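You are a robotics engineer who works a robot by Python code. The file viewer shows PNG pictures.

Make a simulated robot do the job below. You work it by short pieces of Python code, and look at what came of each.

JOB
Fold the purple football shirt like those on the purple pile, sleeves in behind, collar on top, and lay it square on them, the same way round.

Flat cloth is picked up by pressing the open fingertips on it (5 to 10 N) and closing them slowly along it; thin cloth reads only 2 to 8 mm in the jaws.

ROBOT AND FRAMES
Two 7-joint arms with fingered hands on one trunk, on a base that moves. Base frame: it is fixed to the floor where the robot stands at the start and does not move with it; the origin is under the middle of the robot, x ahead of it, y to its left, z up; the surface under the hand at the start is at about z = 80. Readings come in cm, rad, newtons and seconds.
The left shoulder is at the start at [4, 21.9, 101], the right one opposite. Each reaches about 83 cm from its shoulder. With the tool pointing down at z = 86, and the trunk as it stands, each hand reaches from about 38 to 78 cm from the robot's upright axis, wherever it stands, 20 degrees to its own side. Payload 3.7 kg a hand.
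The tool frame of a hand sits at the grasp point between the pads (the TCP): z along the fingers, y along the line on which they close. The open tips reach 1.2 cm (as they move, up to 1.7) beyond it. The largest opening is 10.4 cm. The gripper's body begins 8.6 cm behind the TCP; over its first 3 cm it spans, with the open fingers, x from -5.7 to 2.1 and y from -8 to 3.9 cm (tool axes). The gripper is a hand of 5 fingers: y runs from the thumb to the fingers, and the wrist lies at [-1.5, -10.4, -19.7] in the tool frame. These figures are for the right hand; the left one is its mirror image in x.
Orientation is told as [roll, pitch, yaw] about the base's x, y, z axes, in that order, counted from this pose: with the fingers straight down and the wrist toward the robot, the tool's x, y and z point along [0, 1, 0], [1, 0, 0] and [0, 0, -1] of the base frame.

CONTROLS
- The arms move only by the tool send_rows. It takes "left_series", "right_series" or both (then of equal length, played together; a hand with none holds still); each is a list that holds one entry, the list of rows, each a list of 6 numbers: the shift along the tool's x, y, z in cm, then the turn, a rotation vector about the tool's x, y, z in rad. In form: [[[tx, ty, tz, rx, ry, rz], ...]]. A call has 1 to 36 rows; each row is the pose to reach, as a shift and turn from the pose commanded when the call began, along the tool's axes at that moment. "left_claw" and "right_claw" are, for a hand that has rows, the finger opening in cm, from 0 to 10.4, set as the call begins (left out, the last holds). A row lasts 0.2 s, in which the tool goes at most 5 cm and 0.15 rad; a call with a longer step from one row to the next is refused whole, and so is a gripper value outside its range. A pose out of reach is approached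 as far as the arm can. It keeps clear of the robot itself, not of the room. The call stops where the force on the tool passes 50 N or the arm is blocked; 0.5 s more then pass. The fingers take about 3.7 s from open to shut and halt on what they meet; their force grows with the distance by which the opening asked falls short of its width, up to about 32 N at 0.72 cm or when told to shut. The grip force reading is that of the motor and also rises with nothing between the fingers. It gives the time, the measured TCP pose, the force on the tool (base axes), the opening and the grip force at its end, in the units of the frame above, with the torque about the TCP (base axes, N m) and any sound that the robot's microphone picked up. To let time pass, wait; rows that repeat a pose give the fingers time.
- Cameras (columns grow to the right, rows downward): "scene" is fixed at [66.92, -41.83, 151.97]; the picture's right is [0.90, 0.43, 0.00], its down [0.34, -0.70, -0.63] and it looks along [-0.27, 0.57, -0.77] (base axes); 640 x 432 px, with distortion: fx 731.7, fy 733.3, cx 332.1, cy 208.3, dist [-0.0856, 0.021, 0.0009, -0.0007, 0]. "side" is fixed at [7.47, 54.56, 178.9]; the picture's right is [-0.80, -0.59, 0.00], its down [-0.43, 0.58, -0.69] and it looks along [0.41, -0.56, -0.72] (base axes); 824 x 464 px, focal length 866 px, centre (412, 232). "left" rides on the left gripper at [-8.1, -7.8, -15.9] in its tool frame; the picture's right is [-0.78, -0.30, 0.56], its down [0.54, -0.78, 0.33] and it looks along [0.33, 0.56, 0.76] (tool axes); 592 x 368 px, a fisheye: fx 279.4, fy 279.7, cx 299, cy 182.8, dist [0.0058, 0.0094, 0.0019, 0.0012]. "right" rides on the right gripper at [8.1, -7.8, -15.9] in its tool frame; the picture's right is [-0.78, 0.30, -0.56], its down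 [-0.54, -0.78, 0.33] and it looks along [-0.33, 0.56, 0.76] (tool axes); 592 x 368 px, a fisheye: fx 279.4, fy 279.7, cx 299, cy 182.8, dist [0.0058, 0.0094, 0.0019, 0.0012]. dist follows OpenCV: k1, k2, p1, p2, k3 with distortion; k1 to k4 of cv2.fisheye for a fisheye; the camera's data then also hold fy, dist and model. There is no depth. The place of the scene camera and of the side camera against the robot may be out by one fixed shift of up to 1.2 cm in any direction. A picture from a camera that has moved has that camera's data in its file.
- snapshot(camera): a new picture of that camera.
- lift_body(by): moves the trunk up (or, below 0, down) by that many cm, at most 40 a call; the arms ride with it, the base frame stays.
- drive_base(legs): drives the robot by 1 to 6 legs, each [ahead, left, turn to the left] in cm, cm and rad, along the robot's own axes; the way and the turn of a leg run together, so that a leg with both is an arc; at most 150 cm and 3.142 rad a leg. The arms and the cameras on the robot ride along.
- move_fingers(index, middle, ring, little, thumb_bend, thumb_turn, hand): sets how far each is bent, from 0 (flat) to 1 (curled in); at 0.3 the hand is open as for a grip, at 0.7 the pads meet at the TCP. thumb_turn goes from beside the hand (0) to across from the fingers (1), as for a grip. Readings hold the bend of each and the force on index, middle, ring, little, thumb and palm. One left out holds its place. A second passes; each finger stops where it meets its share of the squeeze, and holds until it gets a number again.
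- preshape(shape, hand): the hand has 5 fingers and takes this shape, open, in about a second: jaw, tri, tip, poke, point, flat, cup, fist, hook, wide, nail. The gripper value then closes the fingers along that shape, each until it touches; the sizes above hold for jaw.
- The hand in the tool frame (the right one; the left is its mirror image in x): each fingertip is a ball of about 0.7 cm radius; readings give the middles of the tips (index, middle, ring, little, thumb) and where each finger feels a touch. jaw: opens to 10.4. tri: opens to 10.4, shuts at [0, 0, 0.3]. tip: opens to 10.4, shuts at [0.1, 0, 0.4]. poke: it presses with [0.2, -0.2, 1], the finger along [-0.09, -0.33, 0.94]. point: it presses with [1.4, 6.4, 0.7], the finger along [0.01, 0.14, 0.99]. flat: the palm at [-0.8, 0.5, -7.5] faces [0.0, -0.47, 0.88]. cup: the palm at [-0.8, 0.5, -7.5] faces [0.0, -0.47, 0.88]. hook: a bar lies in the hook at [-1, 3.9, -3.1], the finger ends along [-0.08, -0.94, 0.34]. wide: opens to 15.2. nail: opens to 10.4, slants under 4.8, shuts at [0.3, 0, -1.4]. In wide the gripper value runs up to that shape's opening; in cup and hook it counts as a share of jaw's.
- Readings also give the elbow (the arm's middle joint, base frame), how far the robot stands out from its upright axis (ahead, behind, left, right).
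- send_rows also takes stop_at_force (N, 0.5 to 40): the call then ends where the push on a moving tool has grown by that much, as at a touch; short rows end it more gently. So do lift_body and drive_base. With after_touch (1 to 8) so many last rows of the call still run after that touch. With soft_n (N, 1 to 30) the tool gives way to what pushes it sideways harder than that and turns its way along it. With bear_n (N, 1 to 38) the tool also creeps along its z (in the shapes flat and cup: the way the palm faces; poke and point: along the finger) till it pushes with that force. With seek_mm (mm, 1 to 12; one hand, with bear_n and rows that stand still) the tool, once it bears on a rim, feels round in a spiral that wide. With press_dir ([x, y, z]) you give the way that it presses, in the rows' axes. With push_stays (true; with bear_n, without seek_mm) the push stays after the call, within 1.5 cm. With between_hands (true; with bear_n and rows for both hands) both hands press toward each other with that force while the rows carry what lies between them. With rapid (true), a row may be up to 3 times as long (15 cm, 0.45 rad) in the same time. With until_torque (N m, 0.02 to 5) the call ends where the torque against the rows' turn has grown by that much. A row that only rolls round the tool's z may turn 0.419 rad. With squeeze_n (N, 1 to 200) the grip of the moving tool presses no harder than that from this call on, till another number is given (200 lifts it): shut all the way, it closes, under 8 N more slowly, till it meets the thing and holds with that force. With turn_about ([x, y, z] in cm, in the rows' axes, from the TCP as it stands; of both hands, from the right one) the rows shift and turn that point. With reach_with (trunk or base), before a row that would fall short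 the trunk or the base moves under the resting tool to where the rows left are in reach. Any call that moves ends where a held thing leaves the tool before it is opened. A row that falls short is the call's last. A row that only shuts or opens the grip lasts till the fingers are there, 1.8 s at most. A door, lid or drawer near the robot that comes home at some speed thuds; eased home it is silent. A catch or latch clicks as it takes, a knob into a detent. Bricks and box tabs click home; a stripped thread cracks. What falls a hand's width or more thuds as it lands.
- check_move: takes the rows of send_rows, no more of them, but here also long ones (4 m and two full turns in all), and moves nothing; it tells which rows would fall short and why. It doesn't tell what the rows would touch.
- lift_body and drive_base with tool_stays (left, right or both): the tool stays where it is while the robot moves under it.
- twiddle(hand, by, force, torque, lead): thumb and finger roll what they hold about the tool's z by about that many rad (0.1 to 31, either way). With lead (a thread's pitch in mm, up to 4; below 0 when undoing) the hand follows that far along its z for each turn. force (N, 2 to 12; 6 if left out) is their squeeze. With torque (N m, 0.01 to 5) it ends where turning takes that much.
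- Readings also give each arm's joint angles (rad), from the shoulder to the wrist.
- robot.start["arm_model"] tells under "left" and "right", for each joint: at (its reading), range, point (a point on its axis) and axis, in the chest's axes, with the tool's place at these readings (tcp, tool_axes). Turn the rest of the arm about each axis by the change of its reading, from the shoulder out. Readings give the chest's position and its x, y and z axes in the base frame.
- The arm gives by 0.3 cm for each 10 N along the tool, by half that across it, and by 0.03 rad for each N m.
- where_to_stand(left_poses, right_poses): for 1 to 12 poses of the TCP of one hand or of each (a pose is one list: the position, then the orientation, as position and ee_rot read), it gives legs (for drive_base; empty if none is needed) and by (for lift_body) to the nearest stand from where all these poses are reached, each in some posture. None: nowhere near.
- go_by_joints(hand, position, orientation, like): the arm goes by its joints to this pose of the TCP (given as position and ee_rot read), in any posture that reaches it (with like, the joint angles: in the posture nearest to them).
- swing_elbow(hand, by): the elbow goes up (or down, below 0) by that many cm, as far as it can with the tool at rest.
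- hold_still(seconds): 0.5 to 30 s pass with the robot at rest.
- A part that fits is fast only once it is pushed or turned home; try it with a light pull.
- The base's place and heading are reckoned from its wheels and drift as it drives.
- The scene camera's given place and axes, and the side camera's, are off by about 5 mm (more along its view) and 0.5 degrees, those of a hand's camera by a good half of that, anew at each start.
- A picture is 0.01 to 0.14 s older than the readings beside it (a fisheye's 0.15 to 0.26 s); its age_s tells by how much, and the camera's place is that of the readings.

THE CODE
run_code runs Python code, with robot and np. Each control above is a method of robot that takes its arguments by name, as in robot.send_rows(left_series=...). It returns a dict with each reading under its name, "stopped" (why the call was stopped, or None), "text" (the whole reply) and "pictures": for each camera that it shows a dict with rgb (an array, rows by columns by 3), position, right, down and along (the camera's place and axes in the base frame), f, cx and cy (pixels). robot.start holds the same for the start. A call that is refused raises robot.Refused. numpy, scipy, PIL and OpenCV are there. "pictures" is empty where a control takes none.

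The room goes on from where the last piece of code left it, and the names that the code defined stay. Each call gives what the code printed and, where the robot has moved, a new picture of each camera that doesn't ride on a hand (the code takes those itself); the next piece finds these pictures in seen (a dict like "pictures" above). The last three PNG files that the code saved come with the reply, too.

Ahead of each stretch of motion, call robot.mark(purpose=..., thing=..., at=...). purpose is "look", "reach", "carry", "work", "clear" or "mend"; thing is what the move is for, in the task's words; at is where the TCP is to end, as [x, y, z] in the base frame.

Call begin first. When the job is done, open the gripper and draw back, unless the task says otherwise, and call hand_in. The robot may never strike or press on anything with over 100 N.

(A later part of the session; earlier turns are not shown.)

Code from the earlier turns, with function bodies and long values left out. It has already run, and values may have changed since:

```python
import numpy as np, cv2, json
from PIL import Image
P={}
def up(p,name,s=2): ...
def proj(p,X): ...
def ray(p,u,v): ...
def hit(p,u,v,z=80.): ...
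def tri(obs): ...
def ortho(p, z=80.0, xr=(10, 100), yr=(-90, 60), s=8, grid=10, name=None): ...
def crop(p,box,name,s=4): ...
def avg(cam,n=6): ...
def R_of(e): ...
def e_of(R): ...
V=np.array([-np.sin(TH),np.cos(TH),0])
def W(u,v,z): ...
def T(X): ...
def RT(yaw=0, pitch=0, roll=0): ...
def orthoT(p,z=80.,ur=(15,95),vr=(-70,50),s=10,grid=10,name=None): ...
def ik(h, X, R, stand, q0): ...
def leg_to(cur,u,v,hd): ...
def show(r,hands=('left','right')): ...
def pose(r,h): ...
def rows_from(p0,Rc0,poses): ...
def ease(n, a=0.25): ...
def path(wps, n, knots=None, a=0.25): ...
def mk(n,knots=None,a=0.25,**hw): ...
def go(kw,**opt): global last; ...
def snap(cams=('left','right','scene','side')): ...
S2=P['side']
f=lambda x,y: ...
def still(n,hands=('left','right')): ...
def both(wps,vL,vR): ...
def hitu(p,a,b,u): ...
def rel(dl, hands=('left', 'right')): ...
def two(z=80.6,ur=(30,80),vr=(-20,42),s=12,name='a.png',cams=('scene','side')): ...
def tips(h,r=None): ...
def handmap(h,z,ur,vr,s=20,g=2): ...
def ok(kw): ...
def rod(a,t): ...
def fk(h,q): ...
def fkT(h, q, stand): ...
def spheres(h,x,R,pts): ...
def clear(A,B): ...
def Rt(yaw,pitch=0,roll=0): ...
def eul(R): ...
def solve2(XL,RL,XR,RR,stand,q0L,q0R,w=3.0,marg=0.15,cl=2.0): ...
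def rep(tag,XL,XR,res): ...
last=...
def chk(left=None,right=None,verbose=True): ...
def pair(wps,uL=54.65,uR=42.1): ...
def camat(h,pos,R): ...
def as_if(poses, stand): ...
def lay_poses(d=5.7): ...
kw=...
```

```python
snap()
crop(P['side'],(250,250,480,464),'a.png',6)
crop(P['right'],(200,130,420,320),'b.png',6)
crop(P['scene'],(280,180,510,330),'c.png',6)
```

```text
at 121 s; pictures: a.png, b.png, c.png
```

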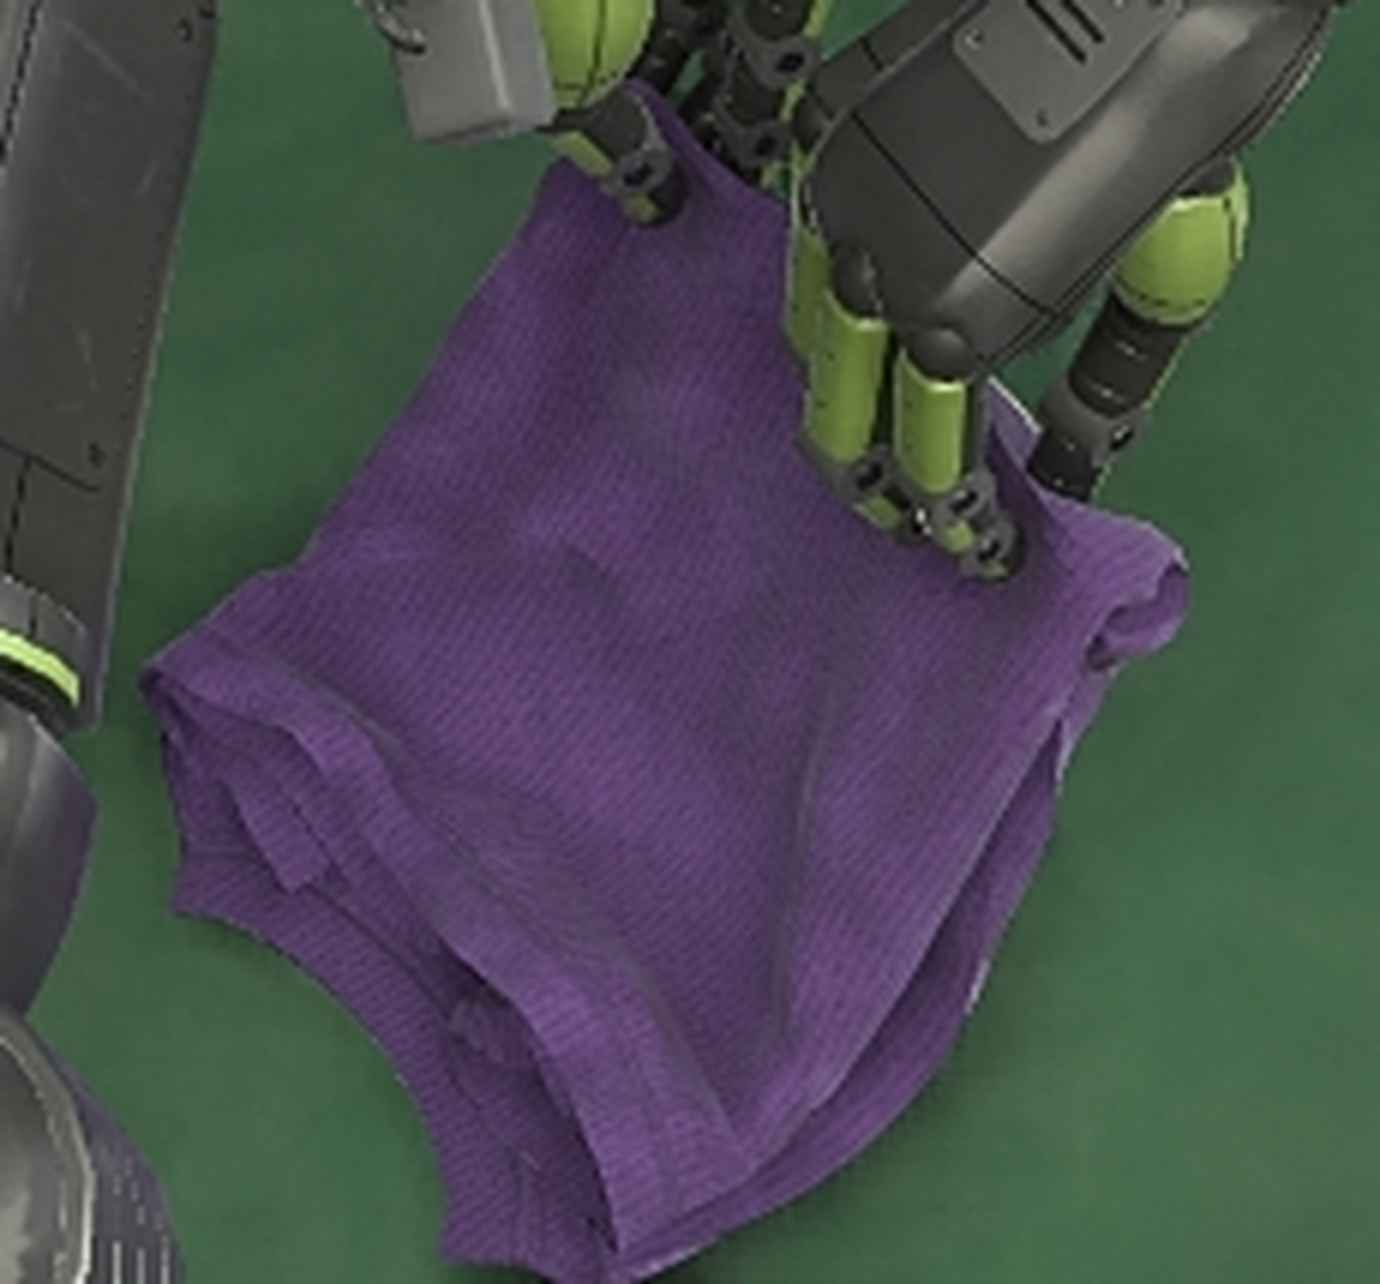

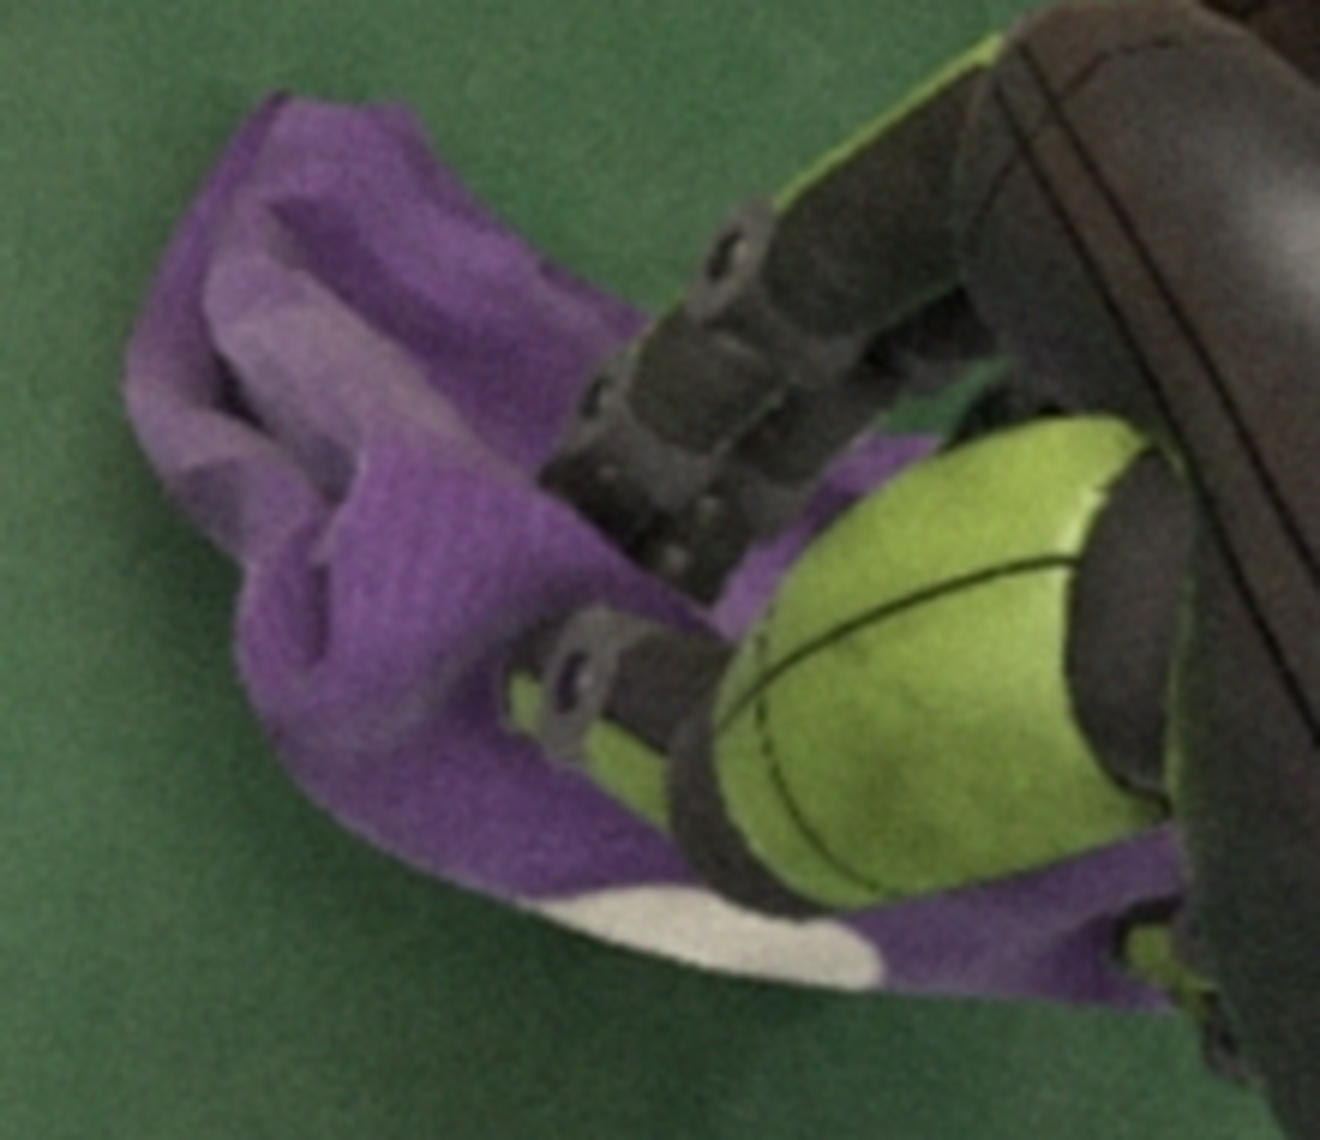

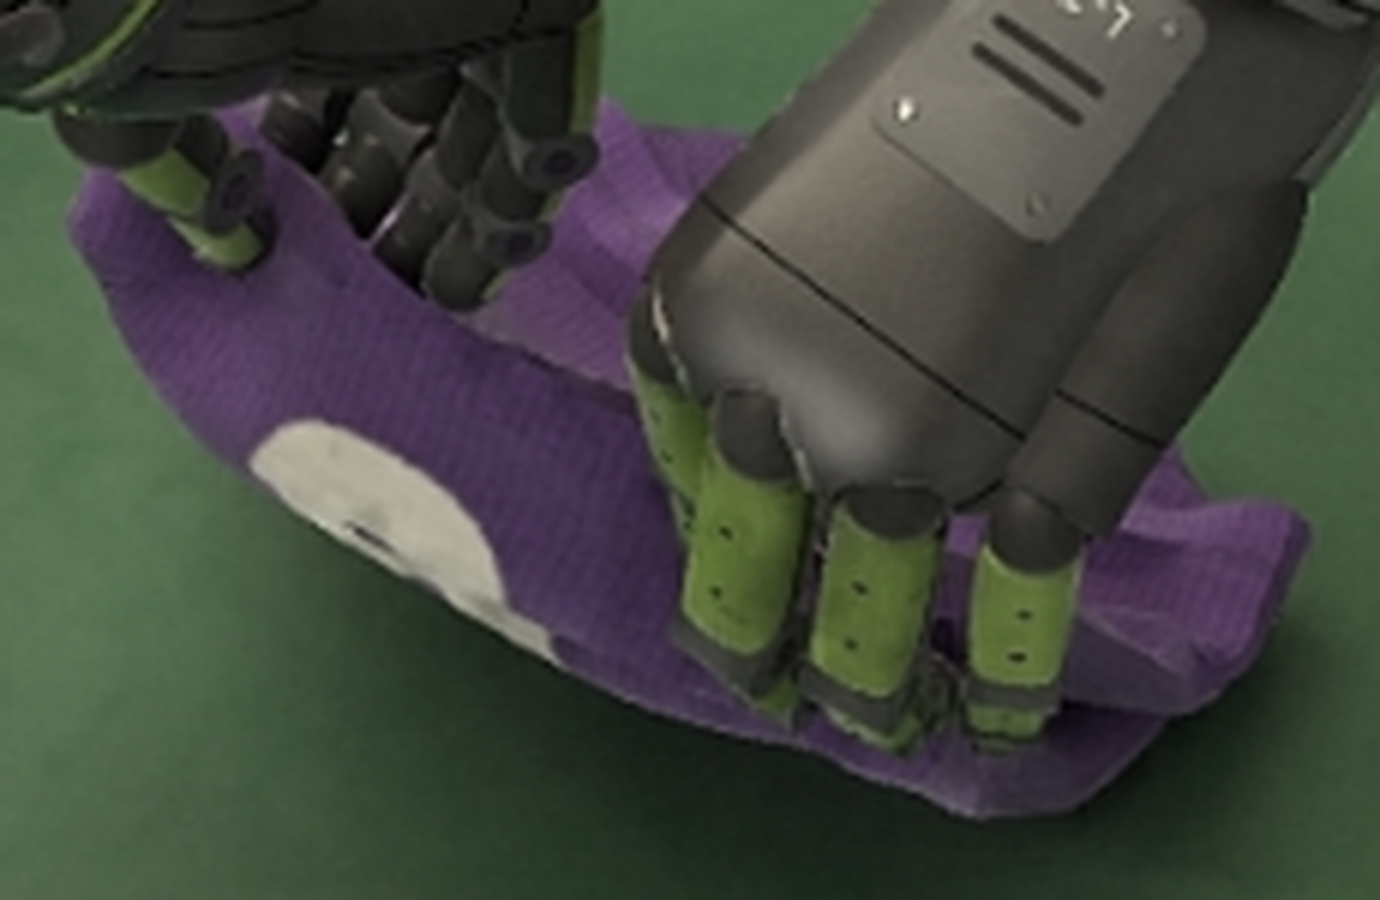

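```python
kw=mk(13,knots=[0,0.5,1],left=[(W(53.8,19.5,102),RT(-90,-8)),(W(53.8,19.5,111),RT(-90,-12))],right=[(W(41.8,19.3,102.4),RT(90,-2)),(W(41.8,19.3,111.4),RT(90,-2))])
if ok(kw): go(kw)
snap()
up(P['right'],'b.png');up(P['left'],'c.png');crop(P['side'],(230,170,490,430),'a.png',5)
```

```text
left max step 1.83 0.014
right max step 1.83 0.001
t 124.6 stopped None
left uvz [ 53.81  19.39 110.96] rpy [  0.3 -11.9 -90.1] F [-0.35  0.09 -0.7 ] w 0.0 g 32.0 ff [0.1, 0.1, 0.1, 0.0, 0.0, 0.0] q [ 1.93  0.42 -1.18  0.84  2.2  -1.68 -0.84]
right uvz [ 41.76  19.4  111.34] rpy [ 0.1 -1.7 89.9] F [ 0.48 -0.15 -0.4 ] w 0.21 g 32.3 ff [0.0, 0.0, 0.1, 0.0, 0.0, 0.0] q [ 2.06  0.12 -1.25  1.16  2.15 -1.44 -0.32]
base [0.7  9.62] 0.0 chest z 100.5
at 125 s; pictures: scene, side, b.png, c.png, a.png
```

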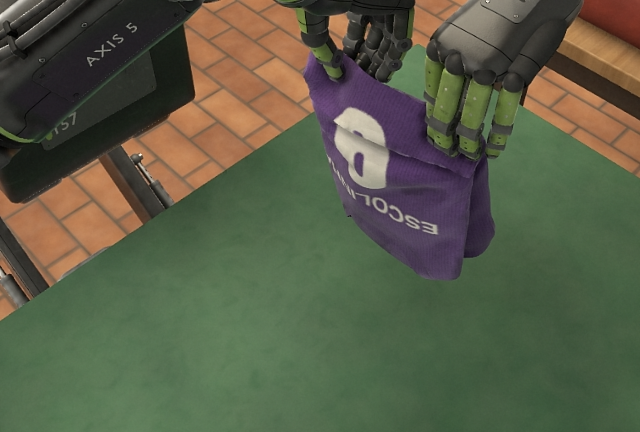

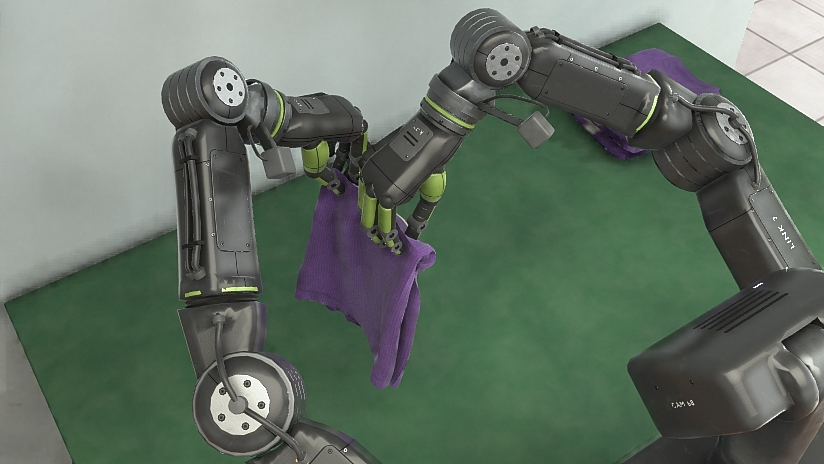

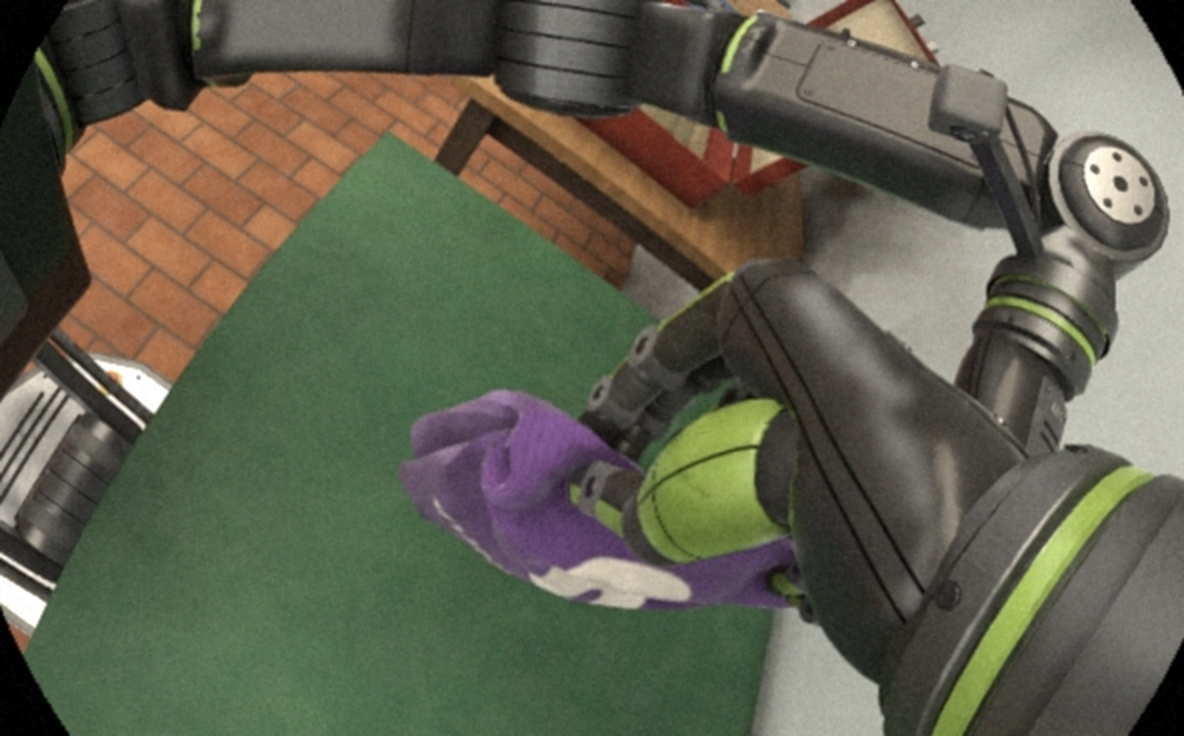

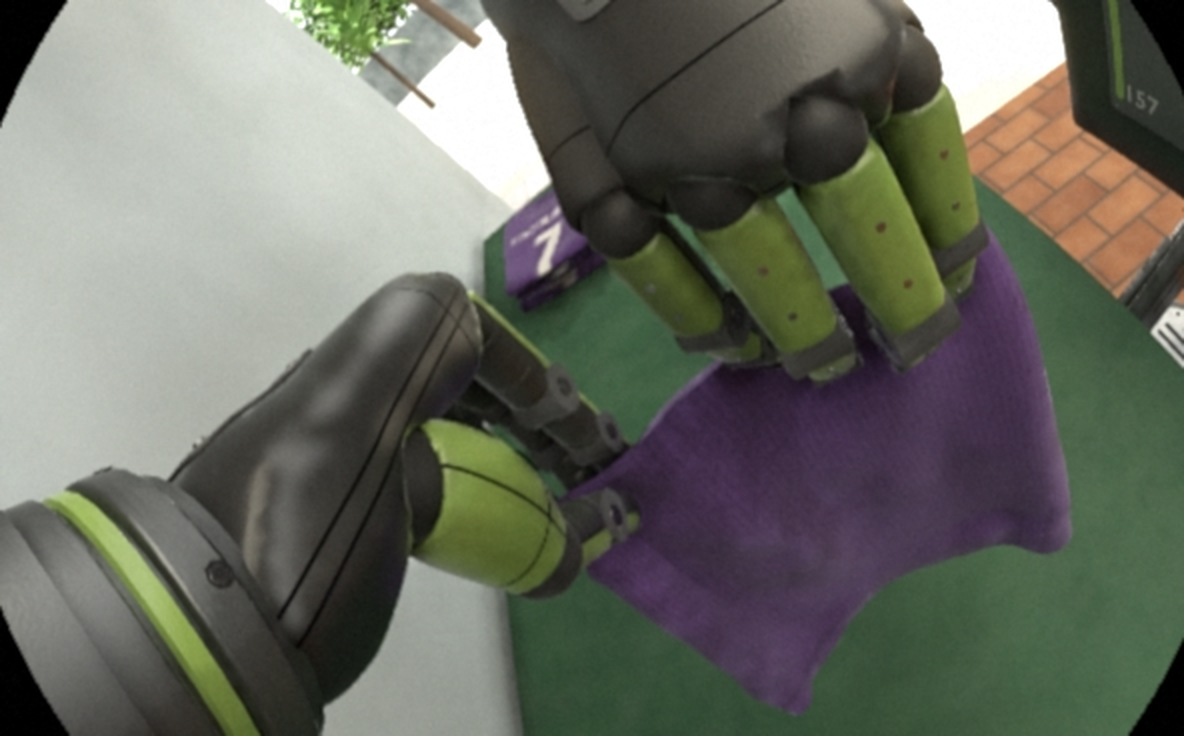

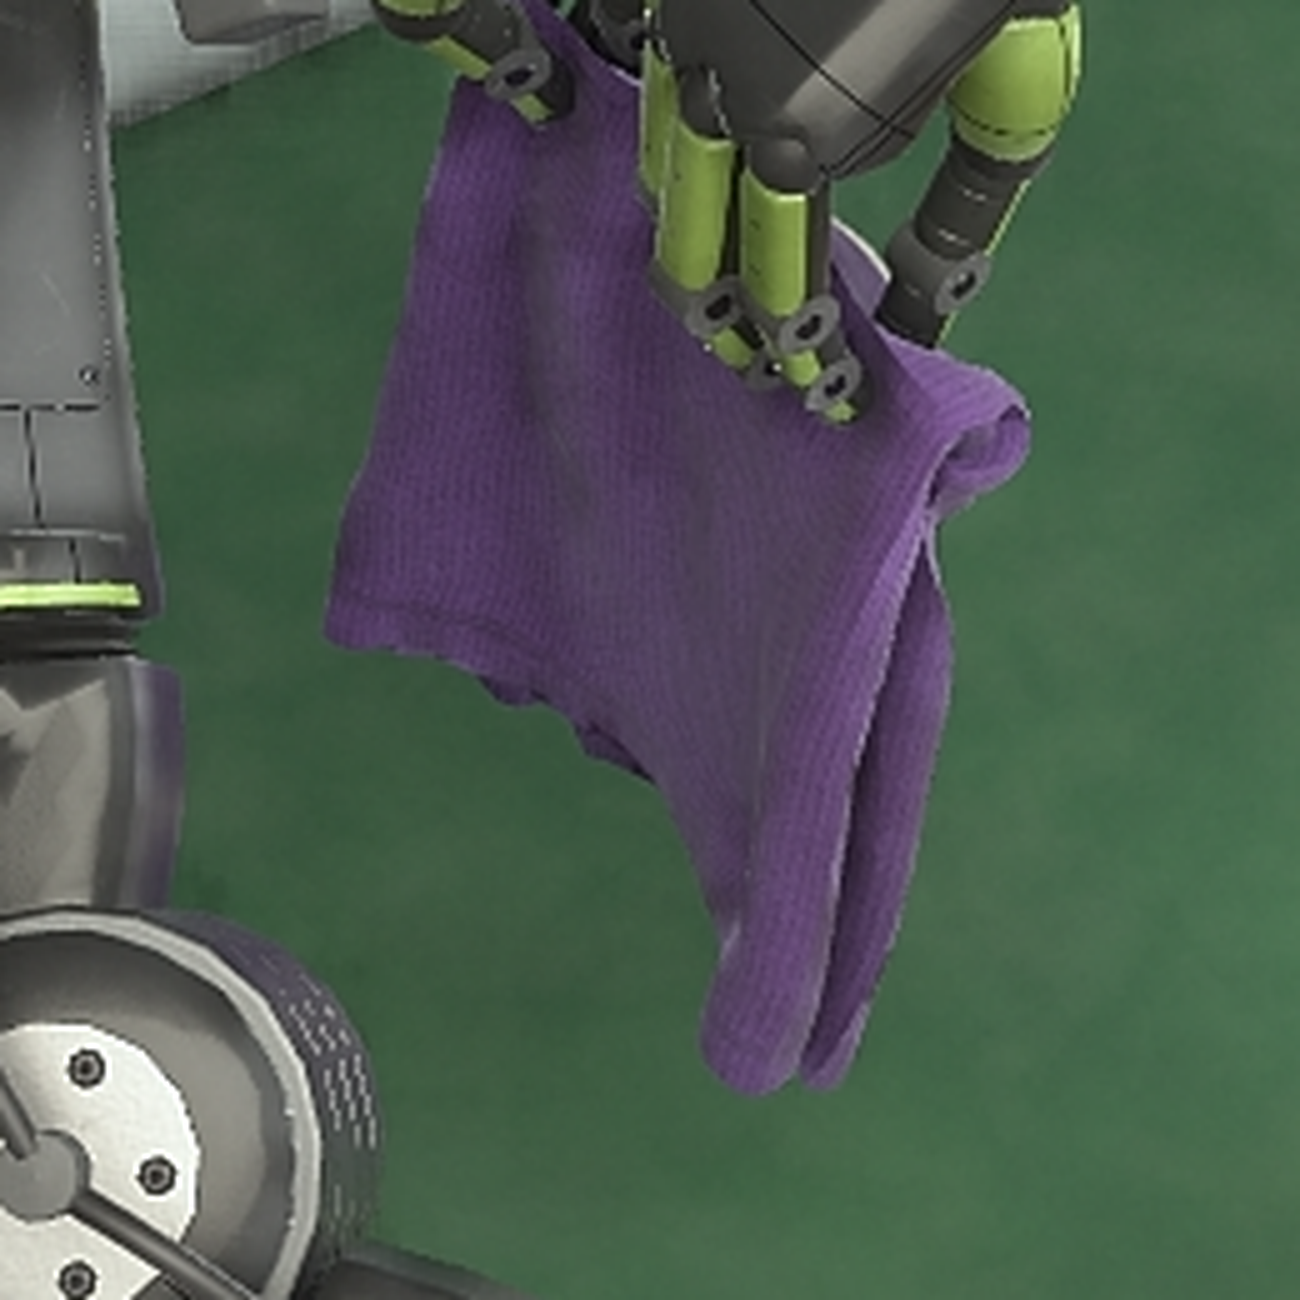

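```python
snap()
crop(P['scene'],(280,30,540,300),'a.png',5)
crop(P['right'],(185,175,420,320),'b.png',6)
Sx,Cx,Lx,Rx=P['side'],P['scene'],P['left'],P['right']
print('hem far corner',[ (T(a),np.round(b,2)) for a,b in [tri([(Sx,296.5,297),(Lx,399,355)])]])
print('hem near corner',[ (T(a),np.round(b,2)) for a,b in [tri([(Sx,379,388),(Lx,529,274),(Rx,207,214)])]])
print('shoulder near',[ (T(a),np.round(b,2)) for a,b in [tri([(Sx,395,387),(Rx,200,235)])]])
def hitv(p,a,b,v):
    w=ray(p,a,b);o=np.array(p['position']);t=(v-o@V)/(w@V);return T(o+t*w)
for v in (15,16,17,18): print(v,'far shoulder',hitv(Cx,457,278,v),'E',hitv(Cx,437,230,v),'9 bottom',hitv(Cx,362,110,v),'9 top',hitv(Cx,372,189,v))
```

```text
hem far corner [(array([55.45, 27.21, 94.09]), array([0.34, 0.34]))]
hem near corner [(array([38.97, 25.33, 91.74]), array([0.6 , 0.74, 0.57]))]
shoulder near [(array([39.04, 22.58, 90.43]), array([0.02, 0.02]))]
15 far shoulder [ 59.93  15.   100.46] E [ 57.12  15.   104.5 ] 9 bottom [ 48.24  15.   111.89] 9 top [ 49.82  15.   103.58]
16 far shoulder [59.39 16.   98.84] E [ 56.49  16.   103.  ] 9 bottom [ 47.33  16.   110.63] 9 top [ 48.95  16.   102.05]
17 far shoulder [58.85 17.   97.21] E [ 55.85  17.   101.5 ] 9 bottom [ 46.42  17.   109.36] 9 top [ 48.09  17.   100.53]
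18 far shoulder [58.3  18.   95.59] E [ 55.22  18.   100.01] 9 bottom [ 45.51  18.   108.1 ] 9 top [47.23 18.   99.  ]
at 125 s; pictures: a.png, b.png
```

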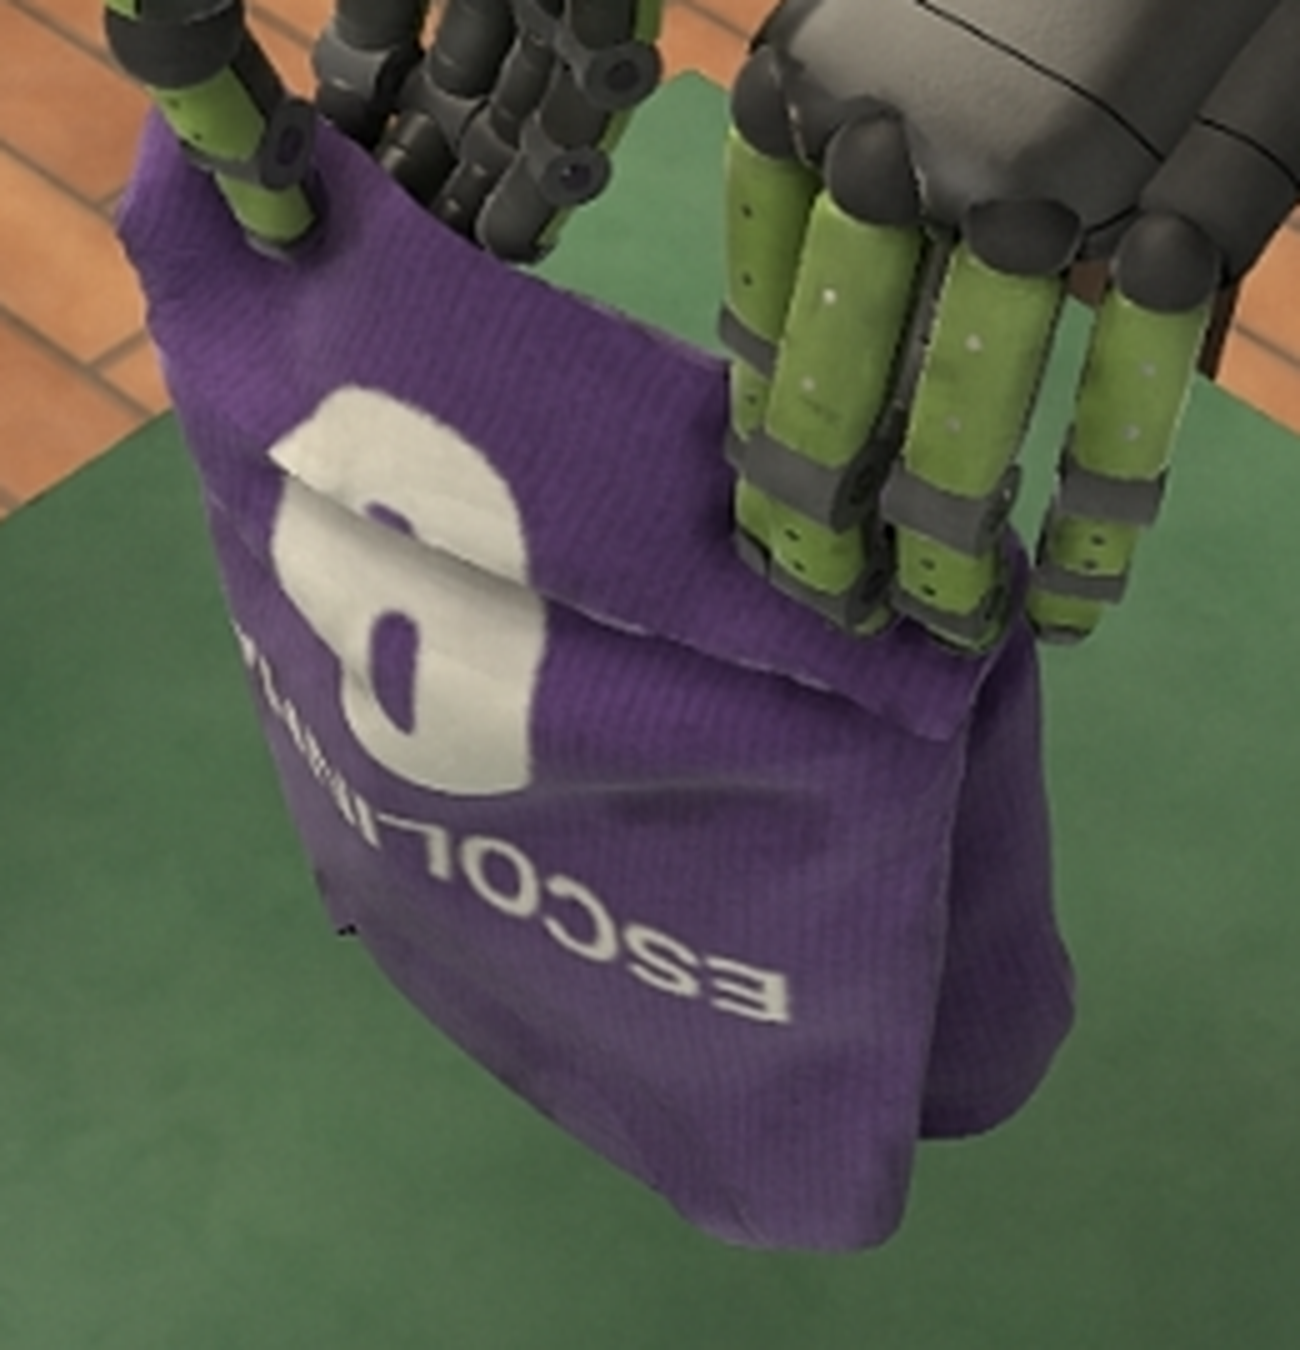

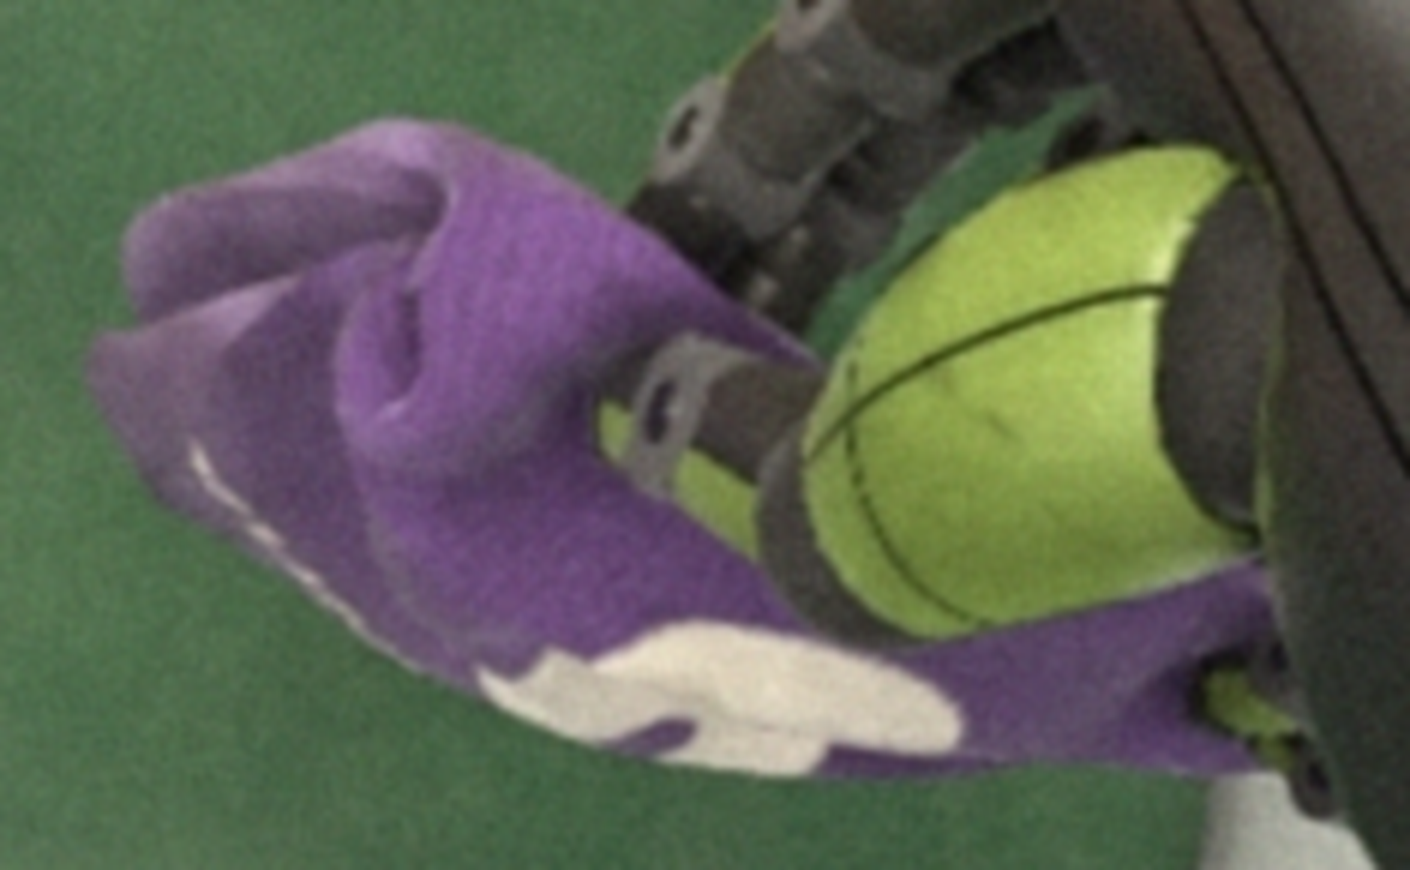

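```python
robot.mark(purpose='carry',thing='folded purple shirt',at=W(76,-41,88.3).tolist())
last=robot.lift_body(by=6); show(last)
leg=leg_to(last['robot x, y, heading'],6,-37,-18); print(leg)
last=robot.drive_base(legs=[leg]); show(last); print(last['text'][-500:])
snap()
up(P['right'],'b.png');up(P['left'],'c.png');crop(P['side'],(480,0,824,260),'a.png',4)
```

```text
t 126.1 stopped None
left uvz [ 53.79  19.47 116.84] rpy [  0.3 -11.9 -90. ] F [-0.26  0.12 -0.8 ] w 0.0 g 31.9 ff [0.0, 0.1, 0.0, 0.0, 0.1, 0.0] q [ 1.94  0.42 -1.2   0.84  2.23 -1.67 -0.84]
right uvz [ 41.9   19.37 117.25] rpy [ 0.1 -1.7 89.9] F [ 0.13 -0.06 -0.2 ] w 0.21 g 32.0 ff [0.0, 0.0, 0.0, 0.0, 0.1, 0.0] q [ 2.07  0.12 -1.26  1.16  2.15 -1.44 -0.32]
base [0.7  9.62] 0.0 chest z 106.41
[12.562113679000232, -45.40537241318661, -0.3147344572538566]
t 129.8 stopped None
left uvz [ 59.36 -43.97 116.94] rpy [   0.   -12.2 -107.8] F [-0.17  0.47 -1.  ] w 0.0 g 31.7 ff [0.0, 0.0, 0.0, 0.0, 0.1, 0.0] q [ 1.94  0.42 -1.2   0.83  2.23 -1.67 -0.84]
right uvz [ 47.98 -40.37 117.32] rpy [ 0.1 -1.7 72. ] F [ 0.13 -0.06 -0.5 ] w 0.21 g 32.0 ff [0.0, 0.0, 0.1, 0.1, 0.0, 0.0] q [ 2.07  0.12 -1.26  1.16  2.15 -1.44 -0.32]
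base [  6.   -36.94] -18.3 chest z 106.41
0.1, 0.0, 0.0]
right_fingertips: [[0.53, 0.87, 0.42], [-1.01, 0.91, 0.38], [-2.84, 0.5, 0.21], [-4.22, 0.45, -1.18], [-0.1, -0.82, 0.17]]
right_joint angles: [2.068, 0.124, -1.264, 1.159, 2.154, -1.436, -0.323]
right_elbow: [3.03, -75.21, 122.1]
trunk travel left (down, up): [-30.2, 17.0]
robot x, y, heading: [-6.87, -36.79, -0.665]
stands out: [60.0, 40.0, 40.0, 32.0]
chest position: [-6.93, -37.01, 106.41]
chest axes: [[0.7885, -0.615, -0.0025], [0.615, 0.7886, -0.0007], [0.0024, -0.001, 1.0]]
at 132 s; pictures: scene, side, b.png, c.png, a.png
```

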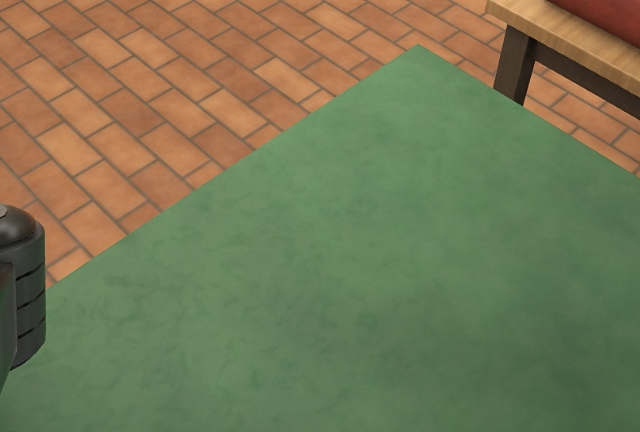

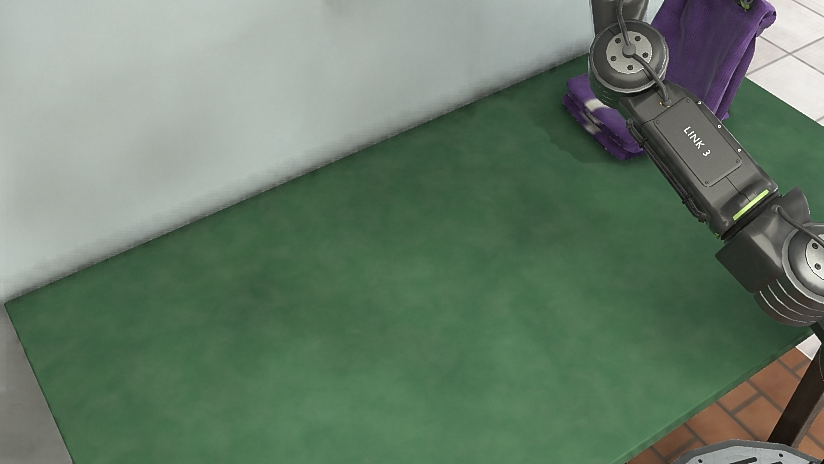

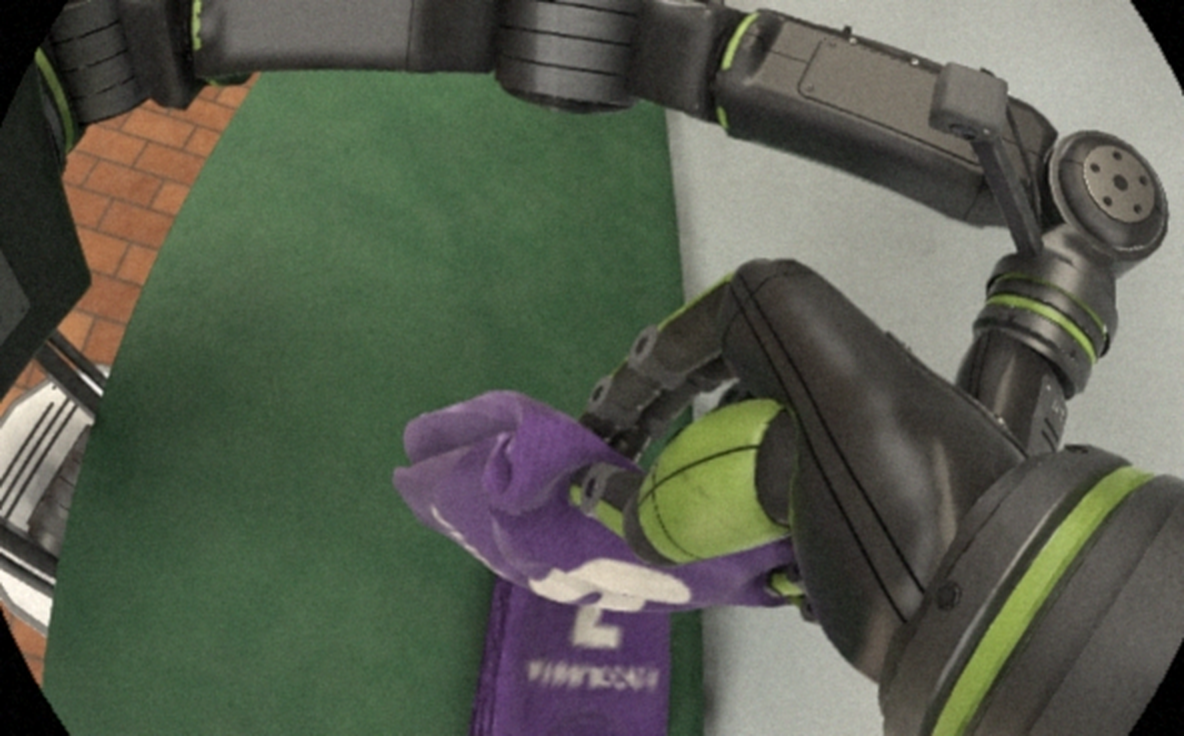

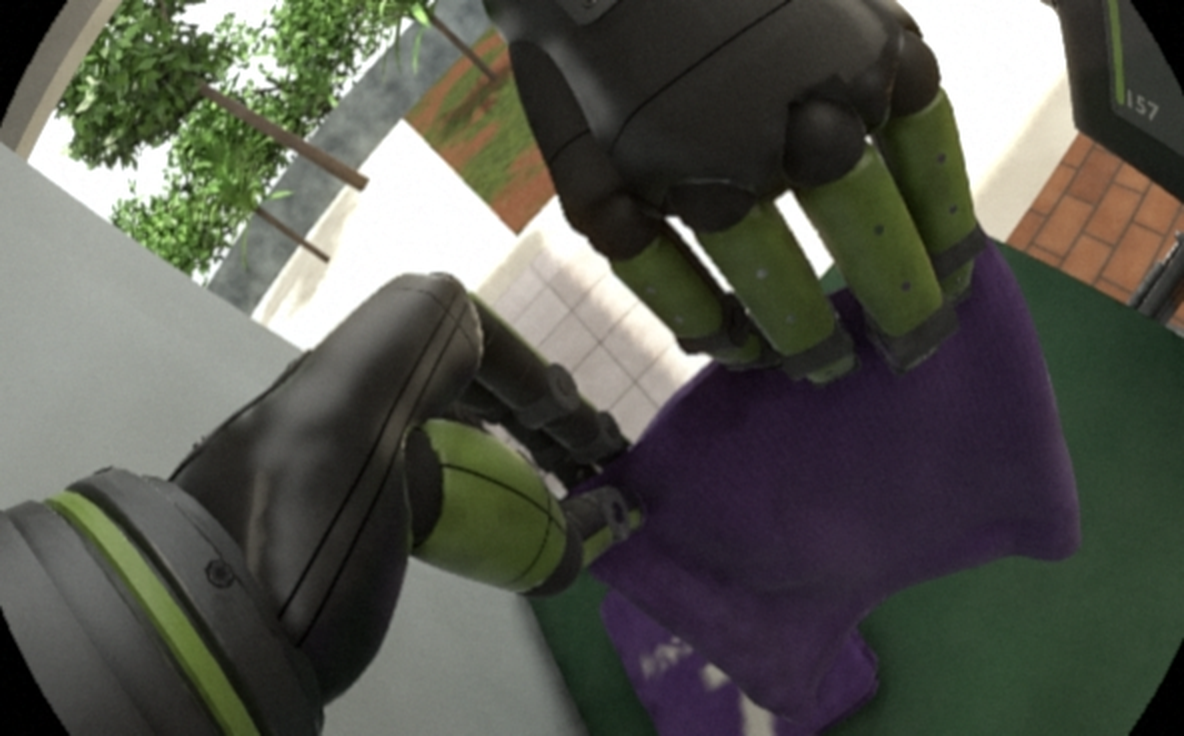

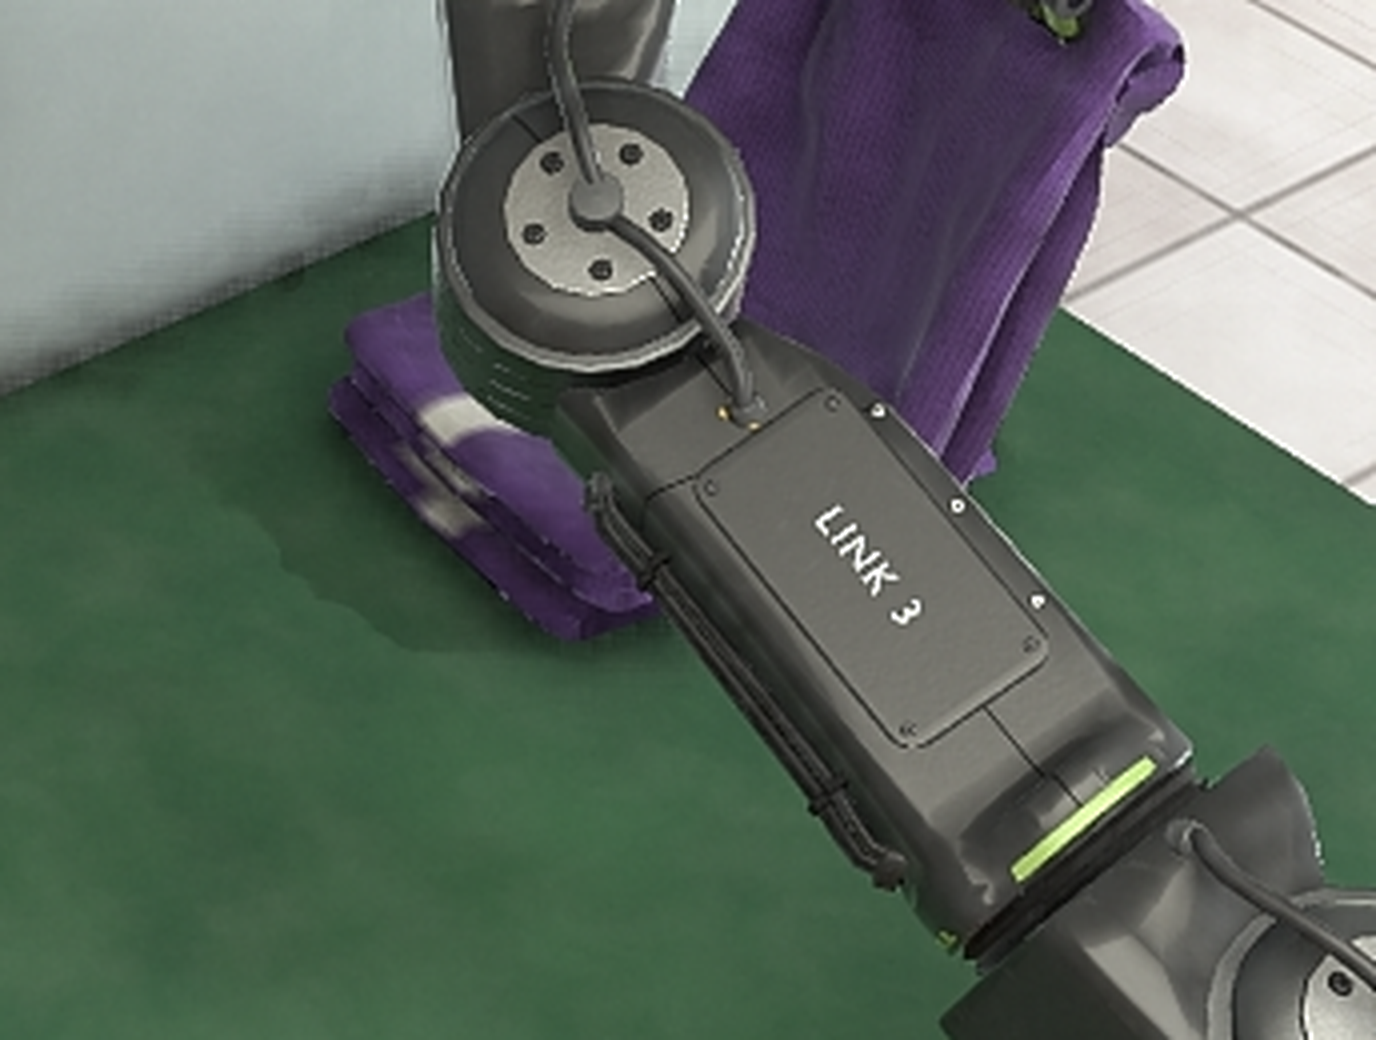

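```python
PR1=avg('right');PL1=avg('left')
ims=[]
for z in (85.0,86.5):
    ims.append(np.hstack([orthoT(p,z=z,ur=(55,85),vr=(-68,-34),s=15,grid=5) for p in (S2,PR1,PL1)]))
Image.fromarray(np.vstack(ims)).save('a.png')
Image.fromarray(np.vstack([orthoT(p,z=80,ur=(15,95),vr=(-90,30),s=7,grid=10) for p in (PR1,PL1)])).save('b.png')
```

```text
at 138 s; pictures: a.png, b.png
```

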